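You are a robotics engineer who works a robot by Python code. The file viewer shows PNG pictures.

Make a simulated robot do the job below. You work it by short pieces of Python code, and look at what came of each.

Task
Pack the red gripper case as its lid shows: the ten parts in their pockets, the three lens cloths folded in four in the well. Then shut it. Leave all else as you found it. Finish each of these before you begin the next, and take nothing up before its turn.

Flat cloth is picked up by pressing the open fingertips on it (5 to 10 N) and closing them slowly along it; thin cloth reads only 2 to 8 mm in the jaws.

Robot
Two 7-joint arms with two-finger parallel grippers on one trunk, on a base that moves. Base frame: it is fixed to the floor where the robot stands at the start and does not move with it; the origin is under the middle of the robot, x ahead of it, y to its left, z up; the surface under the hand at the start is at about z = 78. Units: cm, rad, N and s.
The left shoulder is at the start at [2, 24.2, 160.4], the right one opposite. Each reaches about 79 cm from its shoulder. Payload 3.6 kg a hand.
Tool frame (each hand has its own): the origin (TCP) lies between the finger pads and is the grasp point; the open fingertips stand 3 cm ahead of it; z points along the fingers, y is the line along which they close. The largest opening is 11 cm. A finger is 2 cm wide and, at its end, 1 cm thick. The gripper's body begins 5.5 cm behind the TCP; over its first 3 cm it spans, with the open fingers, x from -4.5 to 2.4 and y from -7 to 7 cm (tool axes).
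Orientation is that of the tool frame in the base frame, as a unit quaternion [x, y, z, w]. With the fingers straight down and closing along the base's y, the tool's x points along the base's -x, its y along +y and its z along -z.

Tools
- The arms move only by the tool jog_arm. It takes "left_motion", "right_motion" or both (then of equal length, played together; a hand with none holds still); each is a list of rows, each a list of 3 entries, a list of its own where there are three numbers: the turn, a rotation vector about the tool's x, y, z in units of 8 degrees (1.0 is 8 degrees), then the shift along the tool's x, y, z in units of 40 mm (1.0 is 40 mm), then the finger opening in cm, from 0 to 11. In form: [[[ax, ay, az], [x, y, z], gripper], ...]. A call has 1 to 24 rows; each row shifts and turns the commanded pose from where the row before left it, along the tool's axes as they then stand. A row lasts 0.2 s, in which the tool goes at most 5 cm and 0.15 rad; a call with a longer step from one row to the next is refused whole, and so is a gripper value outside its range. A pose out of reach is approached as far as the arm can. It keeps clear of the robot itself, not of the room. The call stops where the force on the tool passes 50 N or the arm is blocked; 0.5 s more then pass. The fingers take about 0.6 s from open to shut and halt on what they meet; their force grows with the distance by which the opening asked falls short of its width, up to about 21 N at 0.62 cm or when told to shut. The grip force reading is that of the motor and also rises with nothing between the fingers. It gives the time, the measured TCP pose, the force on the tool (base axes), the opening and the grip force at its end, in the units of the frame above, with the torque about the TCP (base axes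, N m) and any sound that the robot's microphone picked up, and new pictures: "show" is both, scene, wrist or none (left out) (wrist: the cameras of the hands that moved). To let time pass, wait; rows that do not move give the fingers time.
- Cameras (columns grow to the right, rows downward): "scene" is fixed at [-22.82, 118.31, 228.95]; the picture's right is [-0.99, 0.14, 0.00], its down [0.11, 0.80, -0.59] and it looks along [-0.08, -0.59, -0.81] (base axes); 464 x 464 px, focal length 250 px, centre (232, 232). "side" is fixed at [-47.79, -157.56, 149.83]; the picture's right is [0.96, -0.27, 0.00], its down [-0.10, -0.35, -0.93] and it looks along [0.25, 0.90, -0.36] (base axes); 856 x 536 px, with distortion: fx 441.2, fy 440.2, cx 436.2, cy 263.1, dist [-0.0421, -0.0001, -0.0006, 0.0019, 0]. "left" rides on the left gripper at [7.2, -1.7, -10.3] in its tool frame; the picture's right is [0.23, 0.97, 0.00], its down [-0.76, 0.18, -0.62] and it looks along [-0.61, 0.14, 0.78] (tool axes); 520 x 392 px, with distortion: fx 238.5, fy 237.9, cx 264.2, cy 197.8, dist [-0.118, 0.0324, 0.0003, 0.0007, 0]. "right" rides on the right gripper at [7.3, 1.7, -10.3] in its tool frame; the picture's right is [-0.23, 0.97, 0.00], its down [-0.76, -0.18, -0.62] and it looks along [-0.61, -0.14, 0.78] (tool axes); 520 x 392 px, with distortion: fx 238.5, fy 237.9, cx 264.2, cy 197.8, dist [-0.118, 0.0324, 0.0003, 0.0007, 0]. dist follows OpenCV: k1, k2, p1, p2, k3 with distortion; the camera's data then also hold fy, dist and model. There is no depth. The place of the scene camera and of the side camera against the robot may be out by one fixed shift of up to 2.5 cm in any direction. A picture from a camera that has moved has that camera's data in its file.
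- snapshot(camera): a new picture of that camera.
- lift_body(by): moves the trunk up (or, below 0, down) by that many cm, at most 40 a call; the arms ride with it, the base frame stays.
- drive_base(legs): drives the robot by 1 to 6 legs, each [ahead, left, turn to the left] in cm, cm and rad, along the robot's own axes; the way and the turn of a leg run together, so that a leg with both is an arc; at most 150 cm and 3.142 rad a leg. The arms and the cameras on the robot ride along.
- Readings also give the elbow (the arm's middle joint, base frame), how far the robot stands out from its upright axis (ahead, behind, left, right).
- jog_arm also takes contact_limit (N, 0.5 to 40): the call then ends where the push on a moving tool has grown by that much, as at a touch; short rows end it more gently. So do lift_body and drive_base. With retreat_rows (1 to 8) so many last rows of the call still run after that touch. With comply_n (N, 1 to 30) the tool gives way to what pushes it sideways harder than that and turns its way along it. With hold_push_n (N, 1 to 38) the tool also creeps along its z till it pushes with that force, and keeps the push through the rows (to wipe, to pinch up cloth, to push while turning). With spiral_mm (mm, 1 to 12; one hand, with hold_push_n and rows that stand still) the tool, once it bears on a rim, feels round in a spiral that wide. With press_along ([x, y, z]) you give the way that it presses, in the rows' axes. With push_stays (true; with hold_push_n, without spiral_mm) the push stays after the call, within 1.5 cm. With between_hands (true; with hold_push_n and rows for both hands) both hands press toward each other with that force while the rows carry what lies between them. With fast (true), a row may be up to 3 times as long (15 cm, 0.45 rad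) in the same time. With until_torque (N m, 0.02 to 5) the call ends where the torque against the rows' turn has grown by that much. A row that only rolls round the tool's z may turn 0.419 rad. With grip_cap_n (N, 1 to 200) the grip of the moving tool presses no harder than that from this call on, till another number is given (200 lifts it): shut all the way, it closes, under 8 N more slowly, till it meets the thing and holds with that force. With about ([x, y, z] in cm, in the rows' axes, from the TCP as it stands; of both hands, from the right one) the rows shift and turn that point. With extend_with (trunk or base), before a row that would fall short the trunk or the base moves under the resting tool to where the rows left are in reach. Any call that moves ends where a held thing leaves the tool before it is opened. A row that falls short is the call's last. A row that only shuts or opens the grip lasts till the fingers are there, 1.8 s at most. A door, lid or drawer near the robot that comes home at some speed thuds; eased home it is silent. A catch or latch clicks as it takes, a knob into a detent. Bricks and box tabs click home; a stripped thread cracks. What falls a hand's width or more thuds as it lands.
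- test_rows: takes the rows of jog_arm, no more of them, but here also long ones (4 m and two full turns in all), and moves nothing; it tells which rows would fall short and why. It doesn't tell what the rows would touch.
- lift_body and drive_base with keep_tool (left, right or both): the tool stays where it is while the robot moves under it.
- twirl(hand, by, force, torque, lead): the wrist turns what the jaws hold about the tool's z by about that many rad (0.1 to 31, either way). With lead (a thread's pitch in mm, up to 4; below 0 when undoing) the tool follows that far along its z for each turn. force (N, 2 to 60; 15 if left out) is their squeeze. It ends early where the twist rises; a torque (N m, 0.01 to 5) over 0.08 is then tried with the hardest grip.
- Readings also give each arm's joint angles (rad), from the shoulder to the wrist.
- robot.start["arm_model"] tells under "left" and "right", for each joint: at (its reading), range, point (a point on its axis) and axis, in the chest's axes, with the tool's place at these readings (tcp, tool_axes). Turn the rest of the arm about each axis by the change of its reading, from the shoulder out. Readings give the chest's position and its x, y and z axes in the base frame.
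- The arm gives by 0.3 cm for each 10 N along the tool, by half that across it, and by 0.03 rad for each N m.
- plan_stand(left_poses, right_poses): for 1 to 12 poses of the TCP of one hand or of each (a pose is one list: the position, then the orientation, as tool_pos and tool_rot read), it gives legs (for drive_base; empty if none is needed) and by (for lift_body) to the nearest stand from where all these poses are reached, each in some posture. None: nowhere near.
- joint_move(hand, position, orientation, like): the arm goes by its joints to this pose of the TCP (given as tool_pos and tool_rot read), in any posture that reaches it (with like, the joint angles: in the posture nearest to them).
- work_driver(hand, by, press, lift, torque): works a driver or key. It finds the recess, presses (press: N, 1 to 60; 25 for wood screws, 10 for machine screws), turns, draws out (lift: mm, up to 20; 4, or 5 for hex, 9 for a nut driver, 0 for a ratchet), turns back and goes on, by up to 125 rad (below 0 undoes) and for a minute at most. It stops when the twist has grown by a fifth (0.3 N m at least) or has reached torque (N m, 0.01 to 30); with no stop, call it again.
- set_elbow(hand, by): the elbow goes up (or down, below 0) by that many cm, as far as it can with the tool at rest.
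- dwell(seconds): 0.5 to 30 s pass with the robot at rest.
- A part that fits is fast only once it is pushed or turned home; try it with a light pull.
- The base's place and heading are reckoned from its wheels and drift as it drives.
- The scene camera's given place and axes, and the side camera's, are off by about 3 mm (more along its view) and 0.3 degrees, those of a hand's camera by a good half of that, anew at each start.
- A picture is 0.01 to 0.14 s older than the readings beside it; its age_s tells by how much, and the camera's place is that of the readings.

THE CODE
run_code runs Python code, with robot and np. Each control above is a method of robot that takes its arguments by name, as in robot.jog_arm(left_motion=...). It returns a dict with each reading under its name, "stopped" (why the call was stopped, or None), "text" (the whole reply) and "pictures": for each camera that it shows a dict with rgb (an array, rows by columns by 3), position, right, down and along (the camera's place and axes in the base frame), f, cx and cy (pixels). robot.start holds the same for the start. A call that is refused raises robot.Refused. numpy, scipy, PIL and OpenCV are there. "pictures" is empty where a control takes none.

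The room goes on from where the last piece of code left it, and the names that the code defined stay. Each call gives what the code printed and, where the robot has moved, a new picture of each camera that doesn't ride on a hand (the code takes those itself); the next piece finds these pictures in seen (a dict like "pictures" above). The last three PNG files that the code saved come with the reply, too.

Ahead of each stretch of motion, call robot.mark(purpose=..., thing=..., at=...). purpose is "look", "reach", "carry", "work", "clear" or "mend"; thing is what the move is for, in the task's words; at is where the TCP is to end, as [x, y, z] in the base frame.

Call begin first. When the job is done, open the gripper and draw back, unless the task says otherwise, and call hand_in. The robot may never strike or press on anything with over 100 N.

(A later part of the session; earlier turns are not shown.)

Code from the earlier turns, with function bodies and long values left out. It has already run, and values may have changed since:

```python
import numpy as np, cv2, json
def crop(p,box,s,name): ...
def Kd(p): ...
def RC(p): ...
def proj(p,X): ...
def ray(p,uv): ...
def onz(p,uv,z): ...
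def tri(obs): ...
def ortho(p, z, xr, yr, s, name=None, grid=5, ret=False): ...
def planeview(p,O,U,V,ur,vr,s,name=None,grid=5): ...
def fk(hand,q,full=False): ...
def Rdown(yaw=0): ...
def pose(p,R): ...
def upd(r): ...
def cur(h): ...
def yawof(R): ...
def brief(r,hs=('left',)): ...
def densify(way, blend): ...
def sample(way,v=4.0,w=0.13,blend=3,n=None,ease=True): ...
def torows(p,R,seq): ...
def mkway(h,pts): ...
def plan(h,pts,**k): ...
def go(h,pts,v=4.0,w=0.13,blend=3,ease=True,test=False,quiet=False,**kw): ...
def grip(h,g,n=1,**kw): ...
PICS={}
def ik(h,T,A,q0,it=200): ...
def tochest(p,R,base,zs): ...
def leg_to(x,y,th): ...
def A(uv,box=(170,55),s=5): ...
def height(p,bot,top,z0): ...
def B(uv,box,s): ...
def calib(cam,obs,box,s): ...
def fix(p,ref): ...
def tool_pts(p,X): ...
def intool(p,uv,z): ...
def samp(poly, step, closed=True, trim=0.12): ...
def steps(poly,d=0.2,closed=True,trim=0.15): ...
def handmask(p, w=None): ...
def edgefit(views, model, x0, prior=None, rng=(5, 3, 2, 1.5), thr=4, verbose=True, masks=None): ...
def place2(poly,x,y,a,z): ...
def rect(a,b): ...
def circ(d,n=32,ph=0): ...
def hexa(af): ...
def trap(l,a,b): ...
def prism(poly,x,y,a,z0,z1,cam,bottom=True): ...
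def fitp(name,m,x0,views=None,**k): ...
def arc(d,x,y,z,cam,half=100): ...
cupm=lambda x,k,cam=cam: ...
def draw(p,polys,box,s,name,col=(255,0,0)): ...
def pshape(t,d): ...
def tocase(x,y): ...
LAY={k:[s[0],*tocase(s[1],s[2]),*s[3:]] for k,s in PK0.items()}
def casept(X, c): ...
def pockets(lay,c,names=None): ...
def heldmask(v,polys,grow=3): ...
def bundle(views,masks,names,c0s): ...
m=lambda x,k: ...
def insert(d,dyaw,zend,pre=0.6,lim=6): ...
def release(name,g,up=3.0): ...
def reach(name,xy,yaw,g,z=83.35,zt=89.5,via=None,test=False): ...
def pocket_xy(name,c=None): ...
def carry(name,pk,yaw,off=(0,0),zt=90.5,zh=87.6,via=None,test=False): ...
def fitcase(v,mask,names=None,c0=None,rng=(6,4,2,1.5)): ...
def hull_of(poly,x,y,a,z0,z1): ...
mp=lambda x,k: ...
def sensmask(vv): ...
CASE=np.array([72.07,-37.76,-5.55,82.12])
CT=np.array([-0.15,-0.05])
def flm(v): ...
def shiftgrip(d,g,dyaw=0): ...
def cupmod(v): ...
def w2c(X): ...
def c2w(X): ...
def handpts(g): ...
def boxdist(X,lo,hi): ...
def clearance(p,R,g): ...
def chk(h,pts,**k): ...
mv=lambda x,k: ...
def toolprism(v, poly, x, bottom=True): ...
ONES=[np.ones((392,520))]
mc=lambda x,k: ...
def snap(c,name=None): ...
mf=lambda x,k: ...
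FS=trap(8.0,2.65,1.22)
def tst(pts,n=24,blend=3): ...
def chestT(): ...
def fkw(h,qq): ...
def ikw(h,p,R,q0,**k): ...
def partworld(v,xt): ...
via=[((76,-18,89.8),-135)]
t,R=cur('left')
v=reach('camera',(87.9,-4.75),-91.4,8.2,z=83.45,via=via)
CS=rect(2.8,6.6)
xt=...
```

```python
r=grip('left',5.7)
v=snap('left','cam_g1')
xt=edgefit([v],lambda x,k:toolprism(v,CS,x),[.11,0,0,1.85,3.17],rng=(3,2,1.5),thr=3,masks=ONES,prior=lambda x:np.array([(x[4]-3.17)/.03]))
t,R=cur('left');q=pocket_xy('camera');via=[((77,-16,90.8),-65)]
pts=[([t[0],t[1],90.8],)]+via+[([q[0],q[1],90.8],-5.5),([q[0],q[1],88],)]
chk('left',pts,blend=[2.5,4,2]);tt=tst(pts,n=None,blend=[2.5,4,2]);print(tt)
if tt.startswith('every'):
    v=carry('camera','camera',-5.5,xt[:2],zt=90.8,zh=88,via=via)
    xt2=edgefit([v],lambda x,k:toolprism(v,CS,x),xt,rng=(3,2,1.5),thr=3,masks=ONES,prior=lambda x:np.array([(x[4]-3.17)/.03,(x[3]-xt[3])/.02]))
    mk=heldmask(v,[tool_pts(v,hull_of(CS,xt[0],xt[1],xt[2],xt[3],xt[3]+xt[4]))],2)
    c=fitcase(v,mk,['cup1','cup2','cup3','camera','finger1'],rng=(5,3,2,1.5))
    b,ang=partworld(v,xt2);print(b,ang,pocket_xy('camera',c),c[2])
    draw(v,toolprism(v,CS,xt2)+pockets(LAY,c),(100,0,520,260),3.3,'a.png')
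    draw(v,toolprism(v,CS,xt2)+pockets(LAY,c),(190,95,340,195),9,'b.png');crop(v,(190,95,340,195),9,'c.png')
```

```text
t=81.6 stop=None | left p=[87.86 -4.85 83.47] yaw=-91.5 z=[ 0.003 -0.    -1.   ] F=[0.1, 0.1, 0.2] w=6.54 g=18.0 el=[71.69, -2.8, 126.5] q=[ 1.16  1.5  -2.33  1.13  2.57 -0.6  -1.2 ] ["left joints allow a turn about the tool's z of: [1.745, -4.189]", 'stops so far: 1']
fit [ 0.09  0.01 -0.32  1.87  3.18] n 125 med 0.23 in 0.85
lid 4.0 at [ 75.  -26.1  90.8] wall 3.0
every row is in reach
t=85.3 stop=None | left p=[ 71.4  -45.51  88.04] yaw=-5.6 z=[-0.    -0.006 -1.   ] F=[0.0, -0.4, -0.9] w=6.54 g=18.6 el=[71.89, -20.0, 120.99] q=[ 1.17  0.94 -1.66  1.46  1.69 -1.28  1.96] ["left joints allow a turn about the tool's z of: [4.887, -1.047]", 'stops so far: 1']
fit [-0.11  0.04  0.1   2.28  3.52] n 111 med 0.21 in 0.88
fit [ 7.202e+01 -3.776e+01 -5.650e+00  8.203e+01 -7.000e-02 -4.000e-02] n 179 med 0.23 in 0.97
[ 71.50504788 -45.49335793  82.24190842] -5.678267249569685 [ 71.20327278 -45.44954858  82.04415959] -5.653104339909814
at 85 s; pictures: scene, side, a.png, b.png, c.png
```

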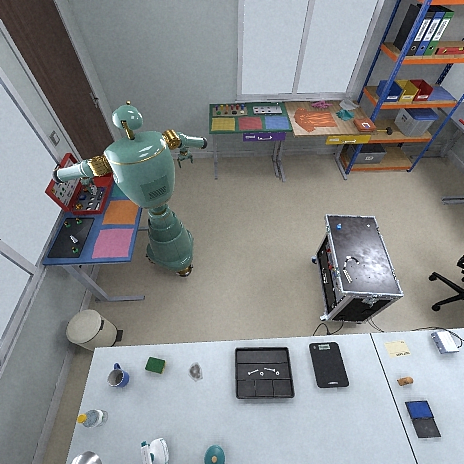

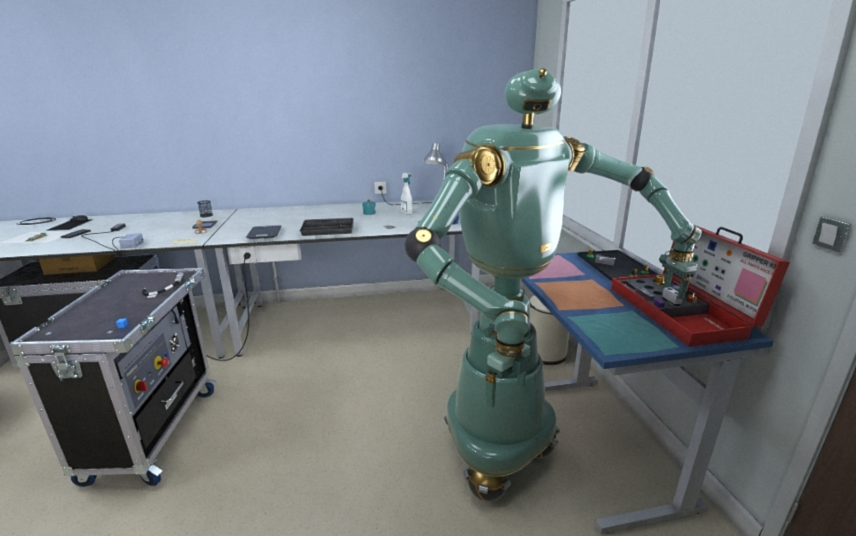

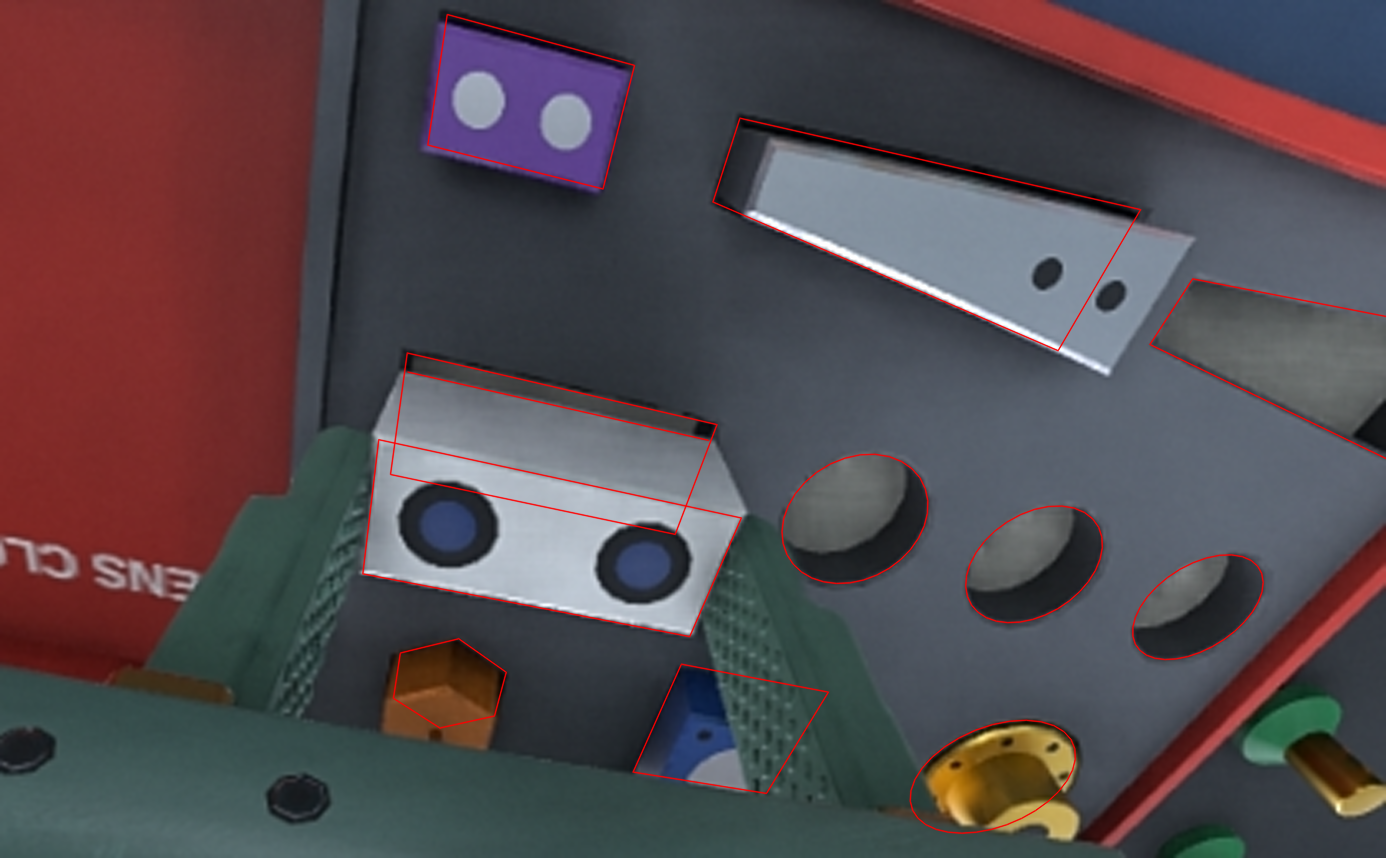

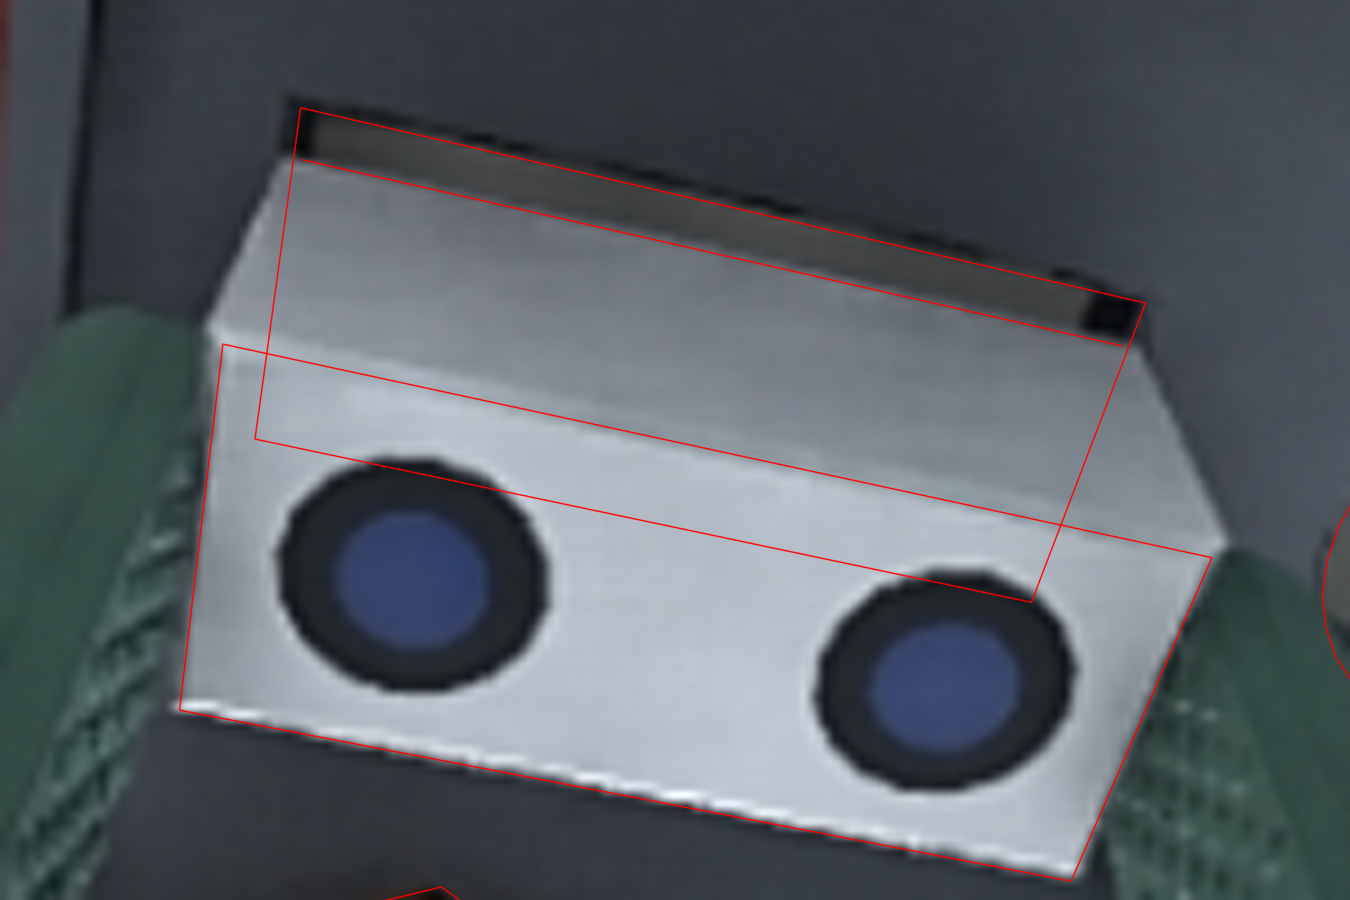

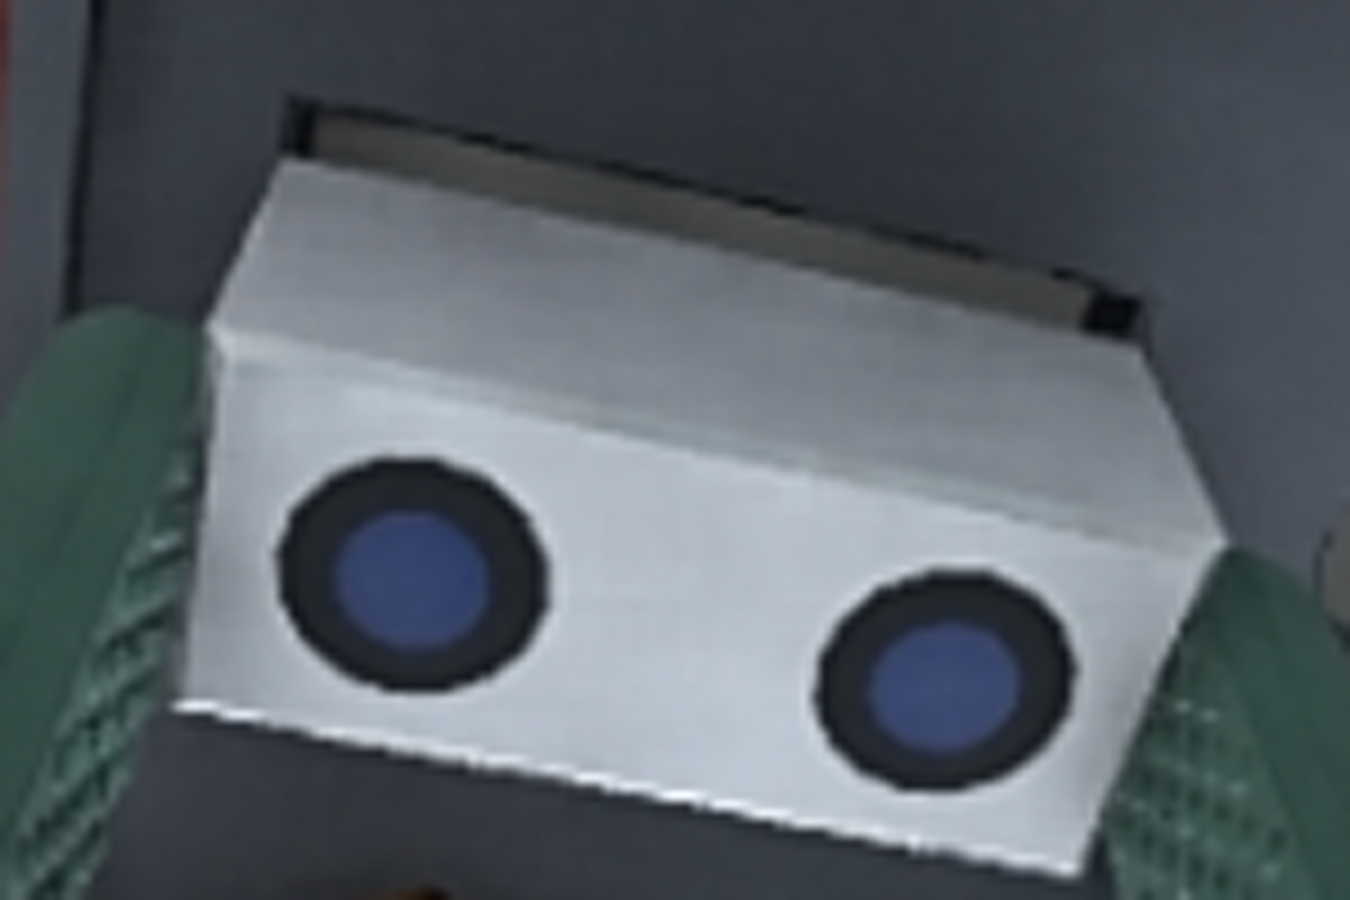

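```python
def lens(v,z):
    m=lambda x,k:[(tool_pts(v,place2(circ(x[4],20),x[0],x[1],0,z)),True),(tool_pts(v,place2(circ(x[4],20),x[2],x[3],0,z)),True)]
    return edgefit([v],m,[0.1,-1.75,0.1,1.75,1.75],rng=(3,2,1.5),masks=ONES)
for n in('camera_g0','cam_g1','camera_h'): x=lens(PICS[n],1.78)
xt3=np.array([(x[0]+x[2])/2,(x[1]+x[3])/2,0,1.87,3.17])
b,ang=partworld(v,xt3);print(b,ang,pocket_xy('camera',c),c[2])
draw(v,toolprism(v,CS,xt3)+pockets(LAY,c),(190,95,340,195),9,'b.png')
```

```text
fit [ 0.05 -1.88  0.08  1.76  1.79] n 40 med 0.07 in 1.0
fit [ 0.05 -1.82  0.07  1.82  1.8 ] n 40 med 0.09 in 1.0
fit [ 0.18 -1.82  0.19  1.76  1.76] n 40 med 0.08 in 1.0
[ 71.20540883 -45.52980173  83.00565454] -5.581913568344169 [ 71.20327278 -45.44954858  82.04415959] -5.653104339909814
at 85 s; pictures: b.png
```

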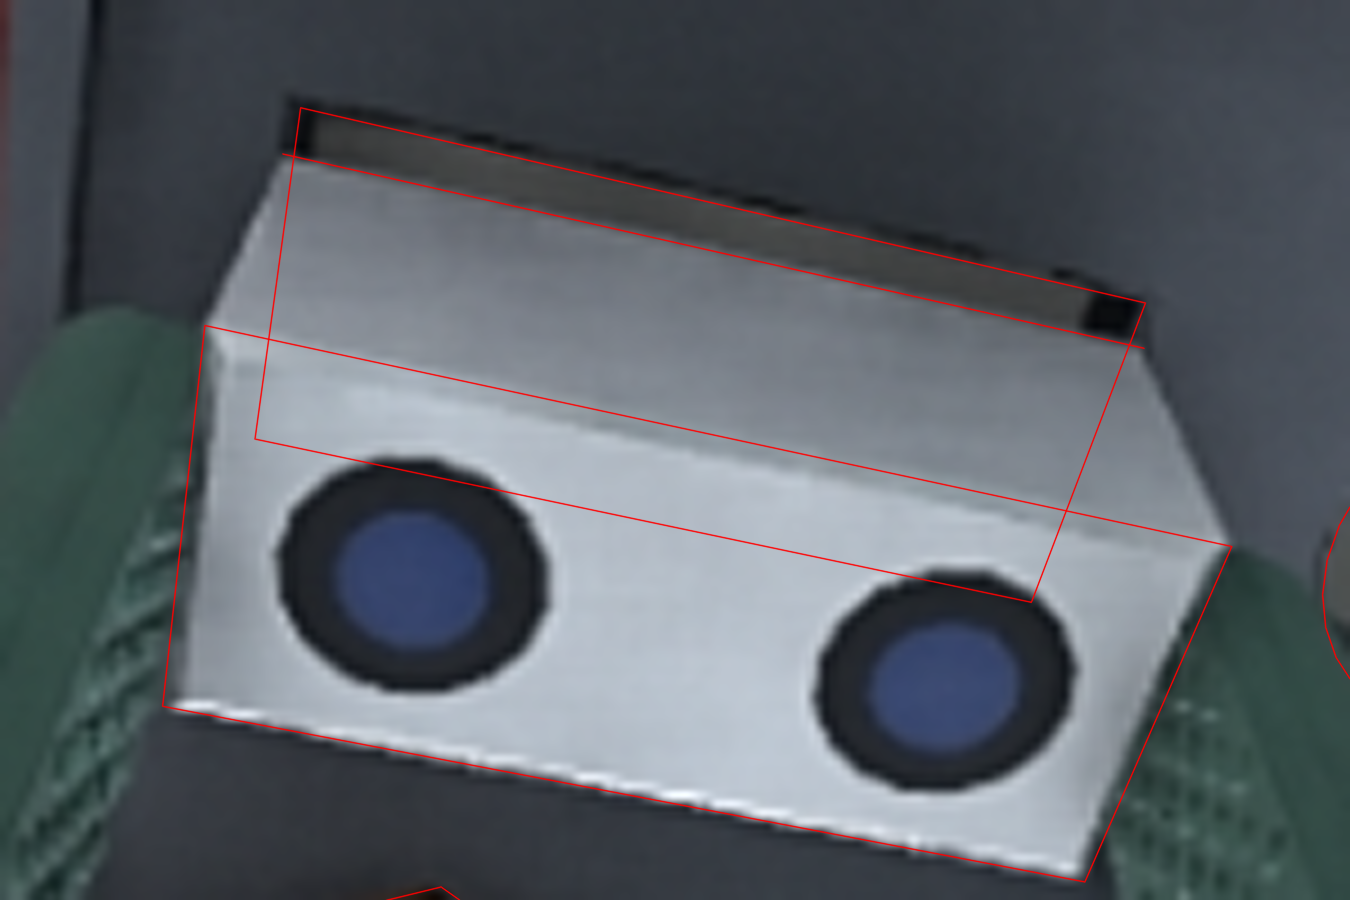

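```python
r=insert((-0.1,0.04),0,85.5,pre=0.3)
v=snap('left','cam_in');crop(v,(100,30,440,250),4,'a.png')
```

```text
t=87.3 stop=stopped in row 6 (left hand): the force on the tool changed by as much as was asked; the commanded pose now lies on the row's line, as far along as the tool got | left p=[ 71.33 -45.44  85.9 ] yaw=-5.6 z=[-0.    -0.004 -1.   ] F=[-0.3, 0.0, -0.6] w=6.54 g=18.5 el=[71.39, -20.5, 119.8] q=[ 1.13  0.91 -1.65  1.4   1.66 -1.23  1.93] ["left joints allow a turn about the tool's z of: [4.887, -1.047]", 'stops so far: 1', "stopped in row 6 (left hand): the force on the tool changed by as much as was asked; the commanded pose now lies on the row's line, as far along as the tool got"]
at 87 s; pictures: scene, side, a.png
```

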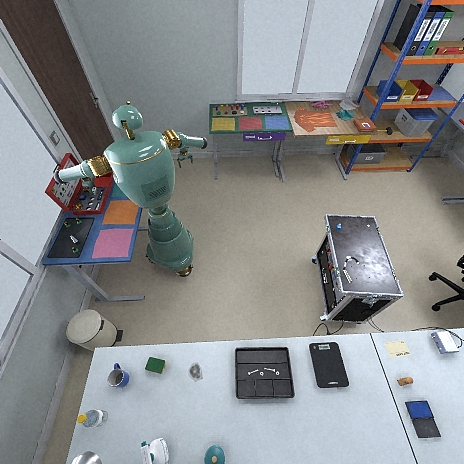

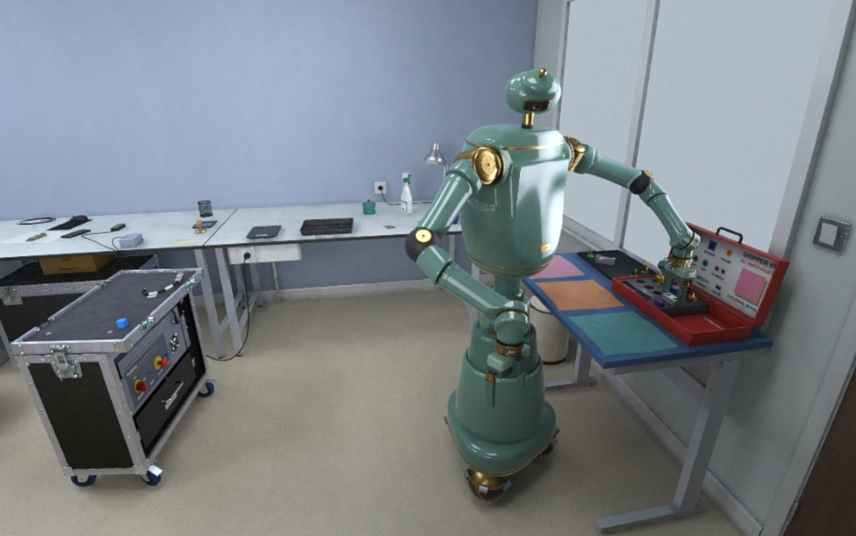

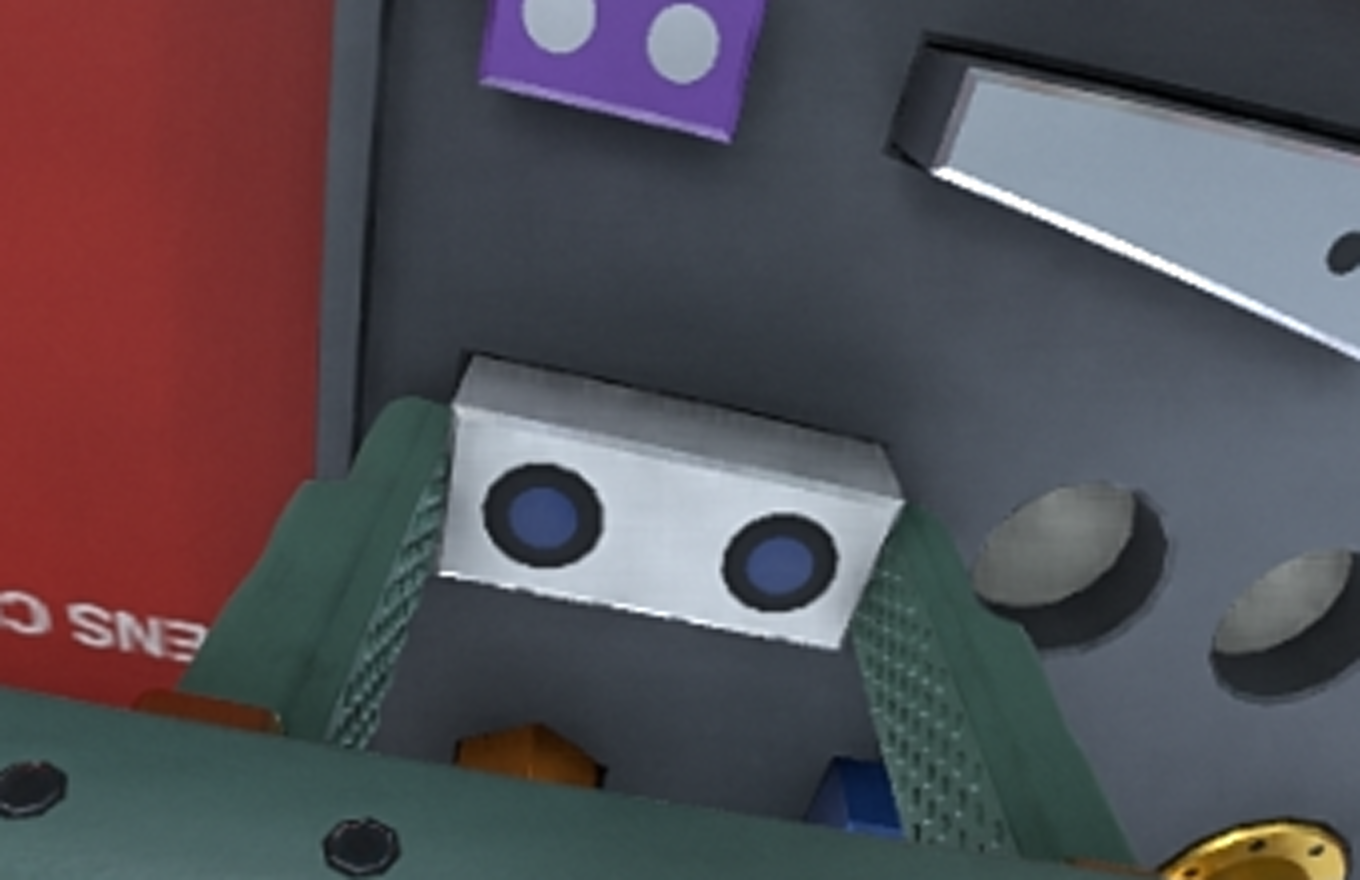

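```python
v=release('camera',7.2,up=2.8);crop(v,(0,0,520,260),2.6,'a.png')
vs=[PICS['f2_h'],PICS['valve_h'],PICS['camera_h']]
cs=[np.array([72.26,-37.57,-5.61,82.11,.05,-.51]),np.array([72.09,-37.8,-5.42,82.09,-.49,.1]),c]
def rimm(x,k):
    v0,v1=[(4,12),(-8,8),(-4,4)][k]
    return [(casept([(u,v0,x[2]),(u,v1,x[2])],cs[k]),False) for u in x[:2]]
x=edgefit(vs,rimm,[-9.55,-10.1,0.85],rng=(4,2,1.5),thr=3)
draw(vs[0],rimm(x,0),(20,60,220,200),5,'b.png');draw(vs[1],rimm(x,1),(220,40,520,200),4,'c.png')
```

```text
t=88.9 stop=None | left p=[ 71.33 -45.41  88.67] yaw=-5.7 z=[-0.    -0.004 -1.   ] F=[-0.1, -0.1, -0.1] w=7.22 g=0.0 el=[72.11, -19.69, 121.19] q=[ 1.18  0.96 -1.64  1.48  1.69 -1.3   1.98] ["left joints allow a turn about the tool's z of: [4.887, -1.047]", 'stops so far: 1']
fit [-9.42 -9.99  0.83] n 278 med 0.2 in 0.99
at 89 s; pictures: scene, side, a.png, b.png, c.png
```

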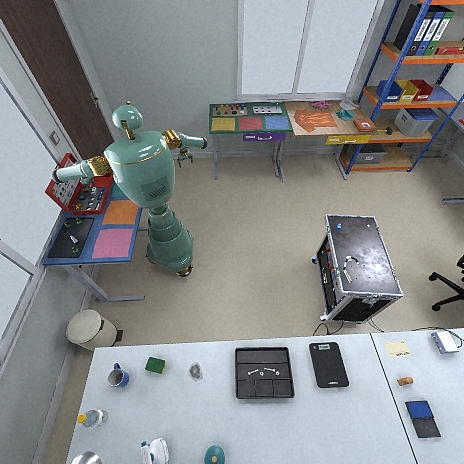

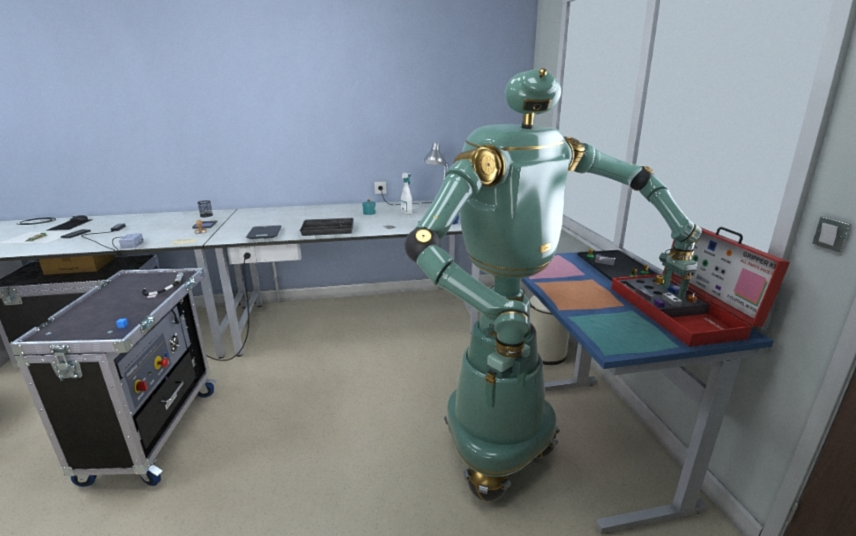

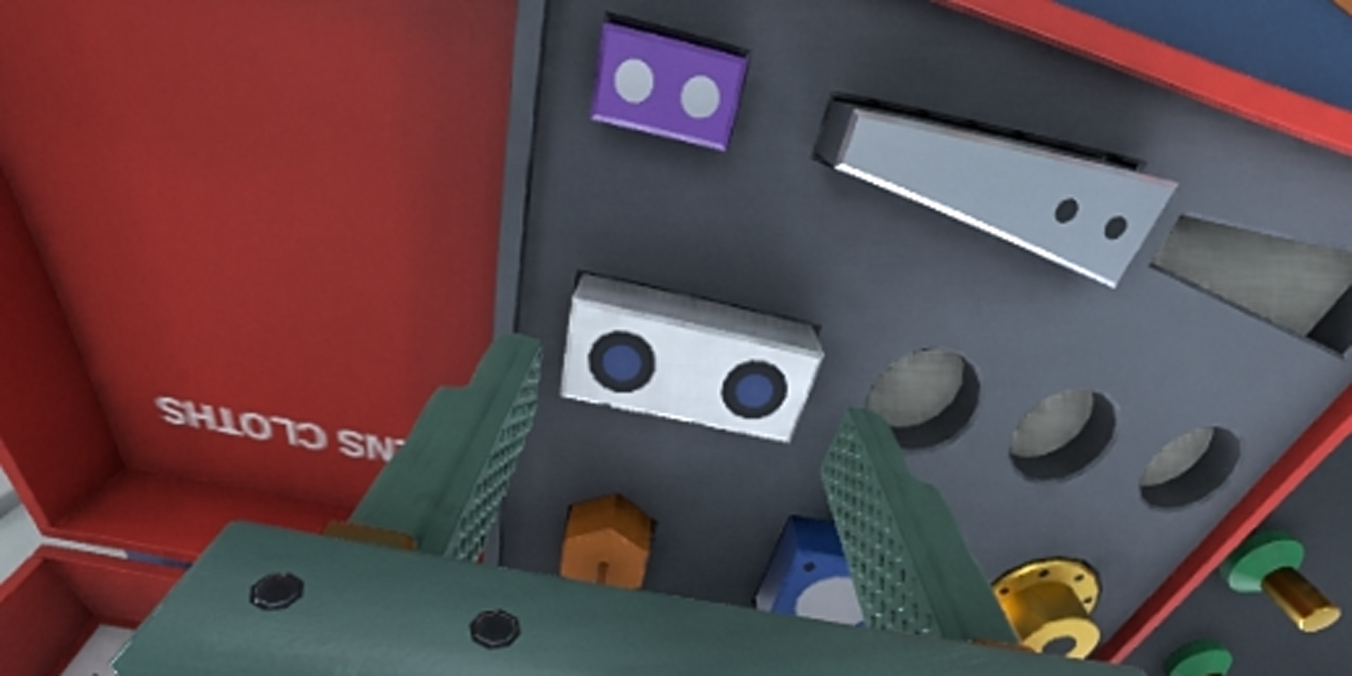

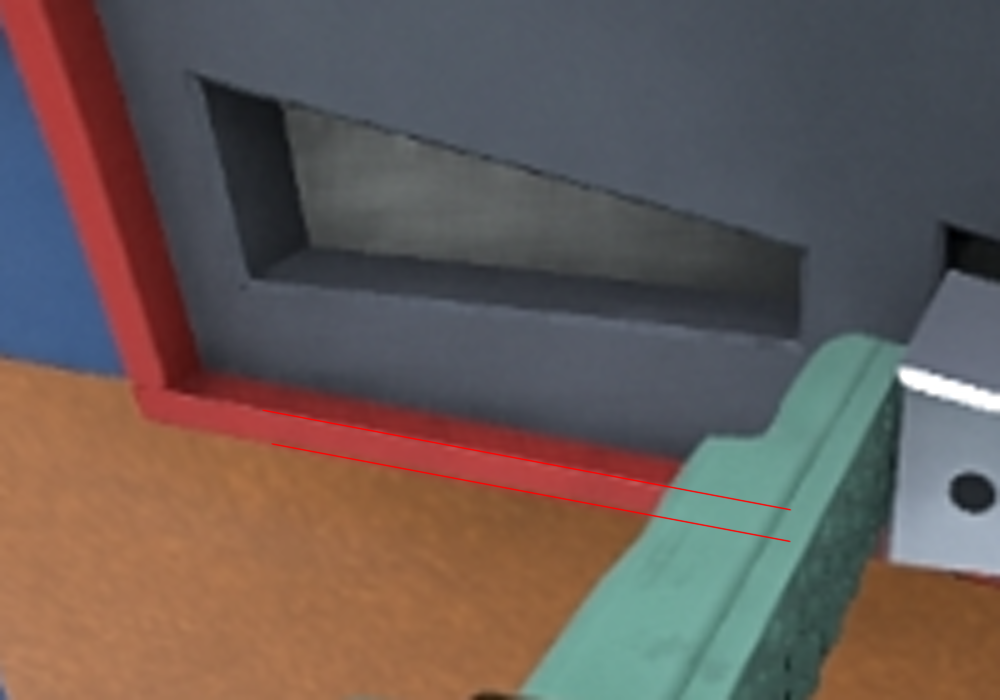

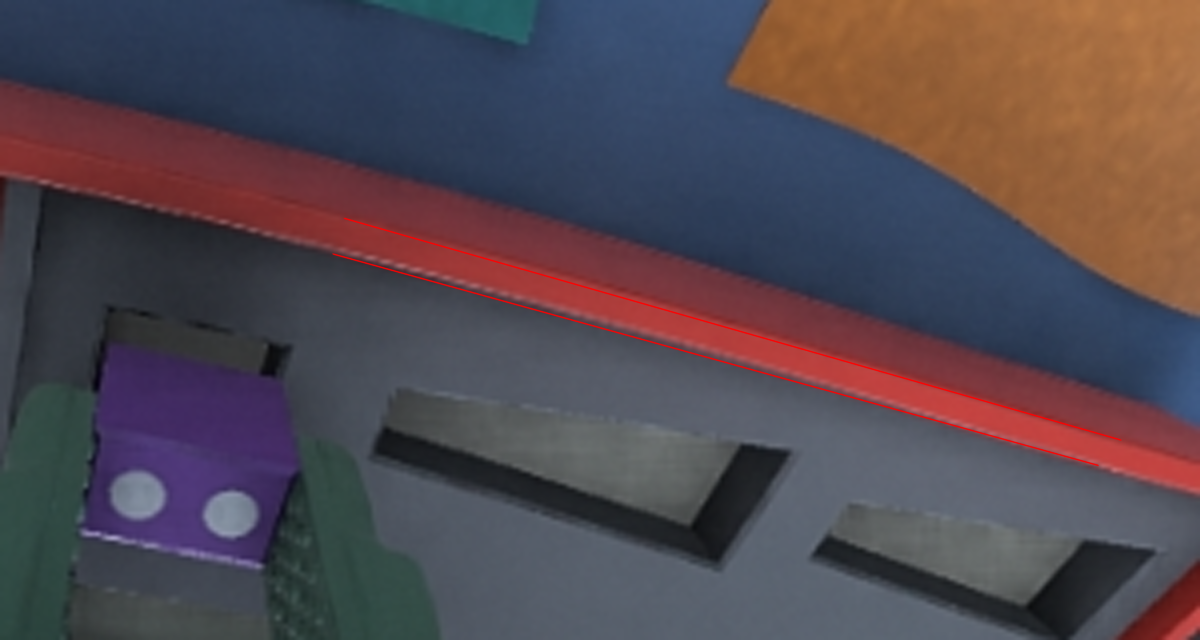

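```python
ctr=np.array([77.95,1.33]);wd=np.array([-np.sin(np.radians(40.6)),np.cos(np.radians(40.6))]);xy=ctr-0.3*wd
reach('finger',xy,-49.4,4.0,z=83.3,test=True)
v=reach('finger',xy,-49.4,4.0,z=83.3)
xt=edgefit([v],lambda x,k:toolprism(v,FS,x),[0.3,0,-90,1.65,3.12],rng=(7,4,2,1.5),thr=3,masks=ONES,prior=lambda x:np.array([(x[4]-3.12)/.03]))
draw(v,toolprism(v,FS,xt),(150,40,390,250),4.5,'b.png')
```

```text
15 rows: every row is in reach
t=92.3 stop=None | left p=[78.    1.18 83.53] yaw=-49.2 z=[-0.     0.004 -1.   ] F=[0.2, -0.2, 0.0] w=4.03 g=0.0 el=[69.09, 2.91, 130.01] q=[ 1.1   1.72 -2.39  1.52  2.13 -0.3  -0.28] ["left joints allow a turn about the tool's z of: [2.793, -3.84]", 'stops so far: 1']
fit [  0.18   0.1  -89.97   2.03   3.12] n 94 med 0.22 in 0.85
at 92 s; pictures: scene, side, b.png
```

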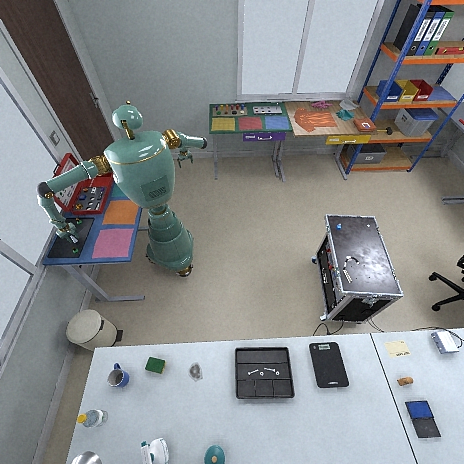

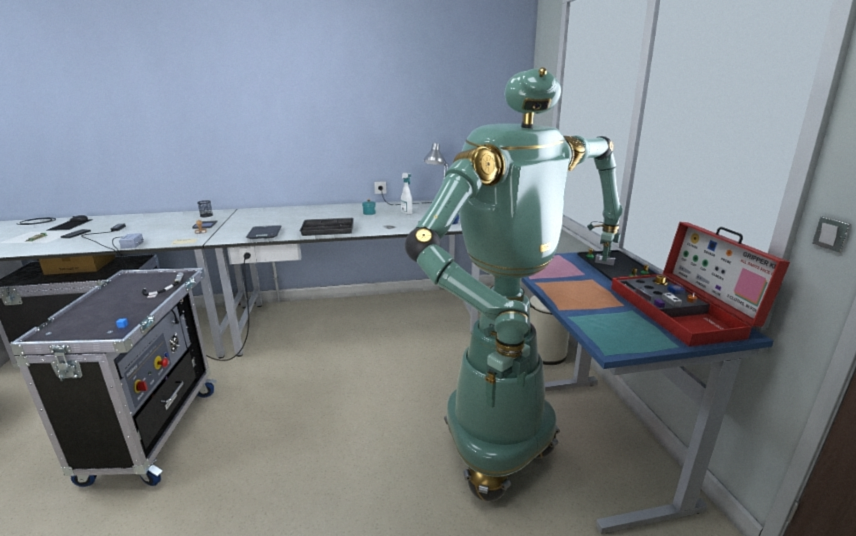

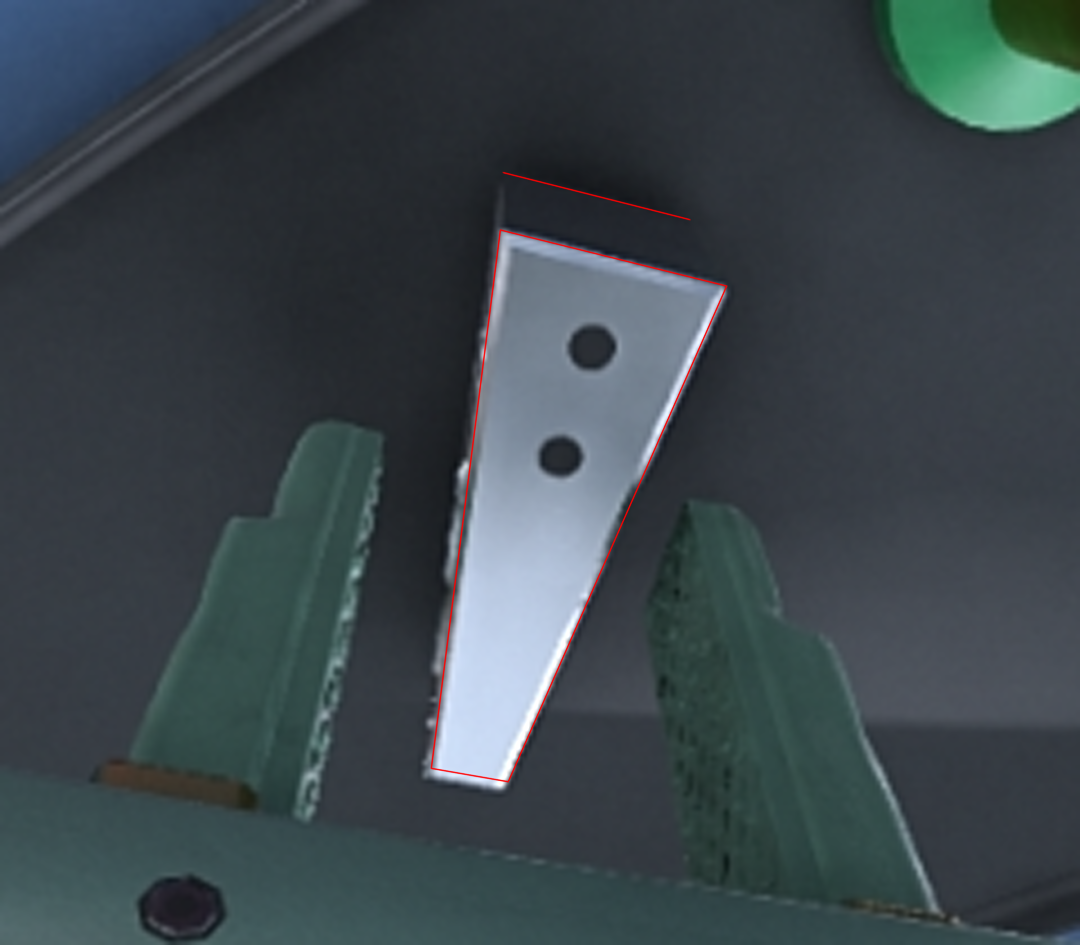

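```python
shiftgrip([0.07,0.06,-0.15],1.2)
v=snap('left','f1_g1')
xt=edgefit([v],lambda x,k:toolprism(v,FS,x),[0.25,0,-90,1.75,3.12],rng=(3,2,1.5),thr=3,masks=ONES,prior=lambda x:np.array([(x[4]-3.12)/.03]))
draw(v,toolprism(v,FS,xt),(150,40,390,250),4.5,'b.png')
t,R=cur('left');q=pocket_xy('finger1')
pts=[([t[0],t[1],90.5],),([q[0],q[1],90.5],-95.5),([q[0],q[1],87.8],)]
tt=tst(pts,n=None,blend=[2.5,2]);print(tt)
if tt.startswith('every'):
    v=carry('finger','finger1',-95.5,xt[:2],zt=90.5,zh=87.8)
    xt2=edgefit([v],lambda x,k:toolprism(v,FS,x),xt,rng=(3,2,1.5),thr=3,masks=ONES,prior=lambda x:np.array([(x[4]-3.12)/.03]))
    draw(v,toolprism(v,FS,xt2)+pockets(LAY,np.r_[CASE,CT]),(50,0,520,260),3,'a.png')
```

```text
t=93.5 stop=None | left p=[78.02  1.17 83.32] yaw=-49.2 z=[-0.     0.004 -1.   ] F=[0.4, 0.2, 0.4] w=1.98 g=15.2 el=[69.39, 2.42, 129.89] q=[ 1.    1.7  -2.31  1.52  2.2  -0.28 -0.34] ["left joints allow a turn about the tool's z of: [2.793, -3.84]", 'stops so far: 1']
fit [ 1.500e-01  8.000e-02 -9.013e+01  2.000e+00  3.120e+00] n 95 med 0.24 in 0.81
every row is in reach
t=96.5 stop=None | left p=[ 66.42 -29.02  87.78] yaw=-95.5 z=[-0.001 -0.001 -1.   ] F=[0.2, -0.2, -1.0] w=1.98 g=20.8 el=[72.4, -6.51, 124.1] q=[ 0.87  1.37 -1.59  2.03  1.35 -1.15  0.58] ["left joints allow a turn about the tool's z of: [3.491, -2.443]", 'stops so far: 1']
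fit [ 2.200e-01  1.000e-02 -8.989e+01  1.700e+00  3.120e+00] n 105 med 0.15 in 0.93
at 96 s; pictures: scene, side, b.png, a.png
```

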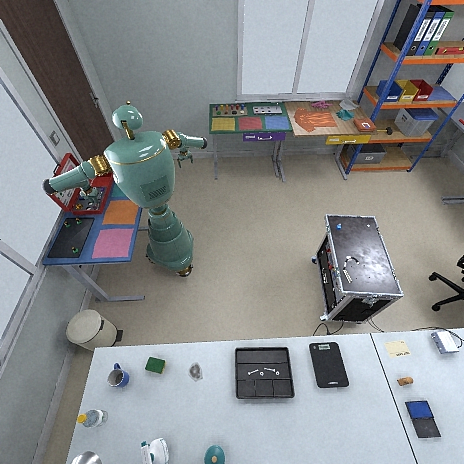

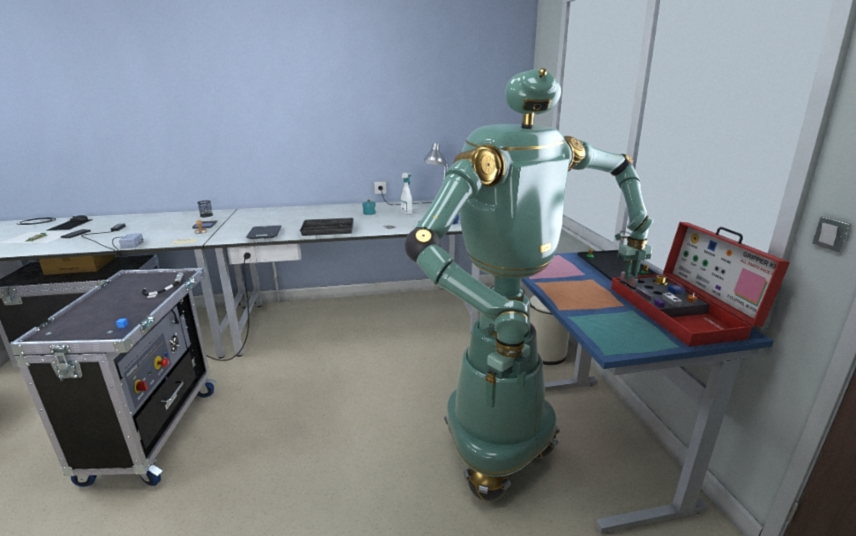

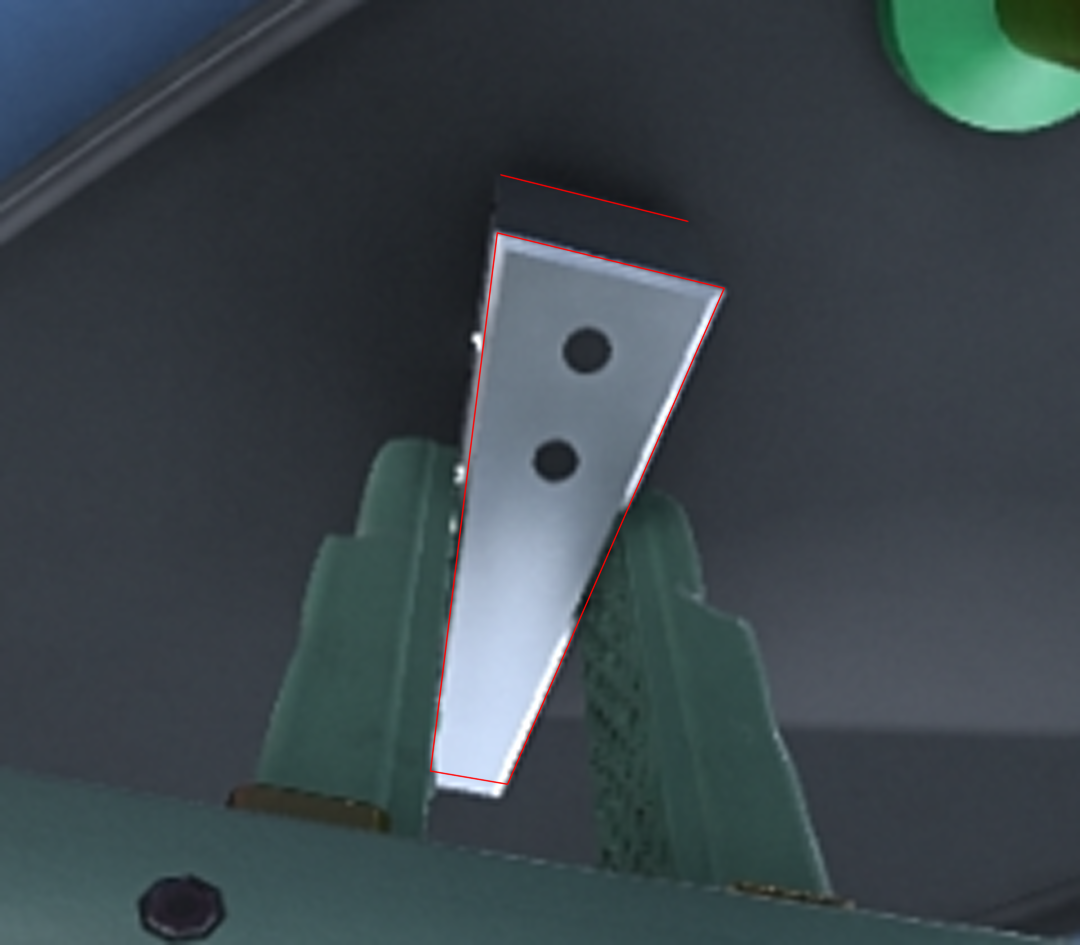

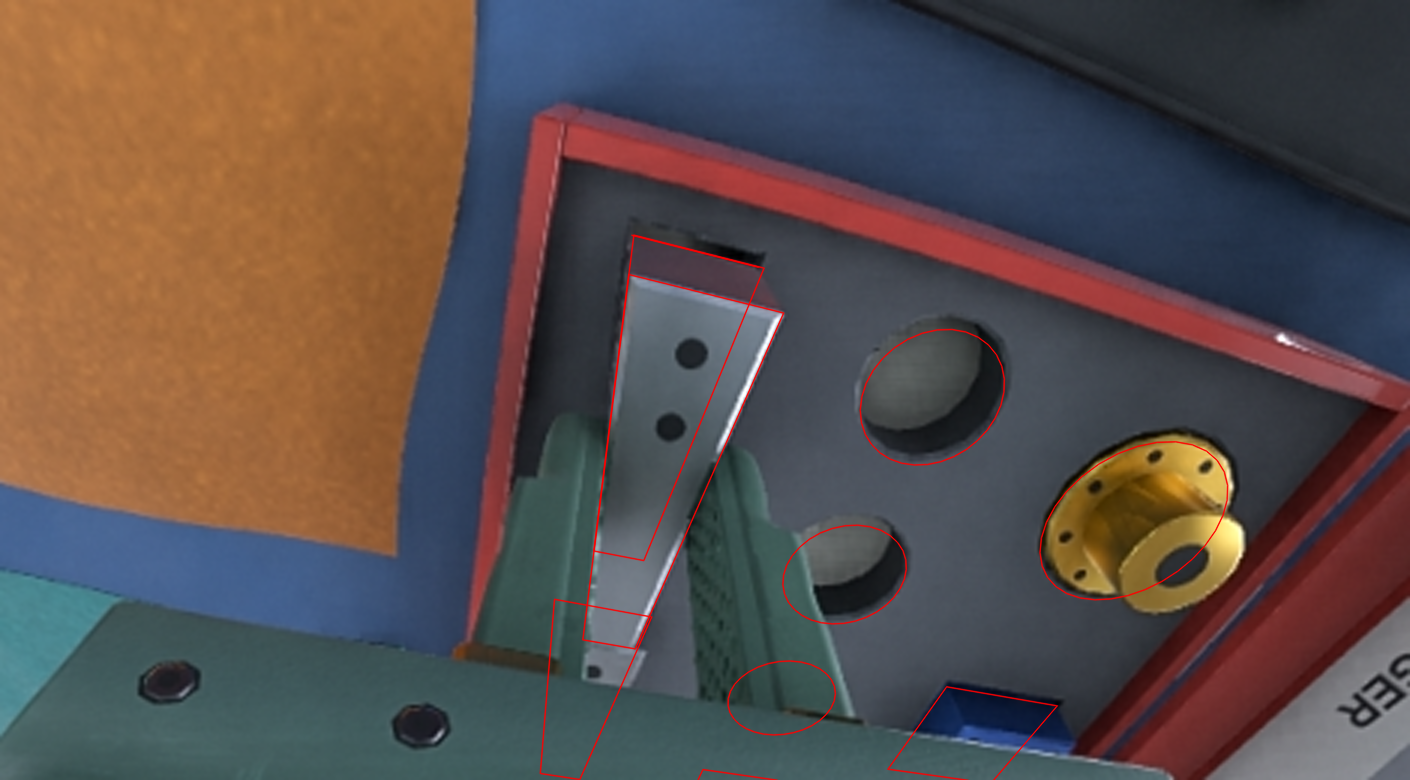

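```python
vs=[PICS['f2_h'],PICS['flange_h'],PICS['sensor_h']]
cs=[np.array([72.26,-37.57,-5.61,82.11,.05,-.51]),np.array([72.02,-37.68,-5.54,82.13,-.14,-.05]),np.array([72.06,-37.75,-5.55,82.15,-.3,-.2])]
def riml(x,k):
    u0,u1=[(-8.5,-2),(0,7),(4,10)][k]
    return [(casept([(u0,vv_,.83),(u1,vv_,.83)],cs[k]),False) for vv_ in x[:2]]
xr=edgefit(vs,riml,[13.35,13.9],rng=(4,2,1.5),thr=3)
def rims(c,front=(4,12.5),left=(-8.8,10.5)):
    o=[]
    if front: o+=[(casept([(u,front[0],.83),(u,front[1],.83)],c),False) for u in(-9.45,-9.99)]
    if left: o+=[(casept([(left[0],w_,.83),(left[1],w_,.83)],c),False) for w_ in xr]
    return o
xt=xt2
mk=heldmask(v,[tool_pts(v,hull_of(FS,xt[0],xt[1],xt[2],xt[3],xt[3]+xt[4]))],1)
c0=np.r_[CASE+[0,.25,0,0],CT]
mod=lambda x,k:pockets(LAY,x,['cup1','cup2','finger1'])+rims(x)
c=edgefit([v],mod,c0,prior=lambda x:(x-c0)/[.5,.5,.5,.15,.3,.3],masks=[mk],rng=(3,2,1.5),thr=3)
b,ang=partworld(v,xt);print(b,ang,pocket_xy('finger1',c),c[2])
draw(v,toolprism(v,FS,xt)+mod(c,0),(190,20,420,240),5.5,'a.png');crop(v,(230,55,330,135),12,'b.png')
```

```text
fit [13.34 13.91] n 188 med 0.26 in 0.9
fit [ 71.98 -37.53  -5.66  82.05  -0.19  -0.  ] n 318 med 0.23 in 0.89
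[ 66.39001484 -28.70489954  82.95009059] -5.5997777825523665 [ 66.47692599 -28.71003789  82.02084082] -5.663494304602755
at 96 s; pictures: a.png, b.png
```

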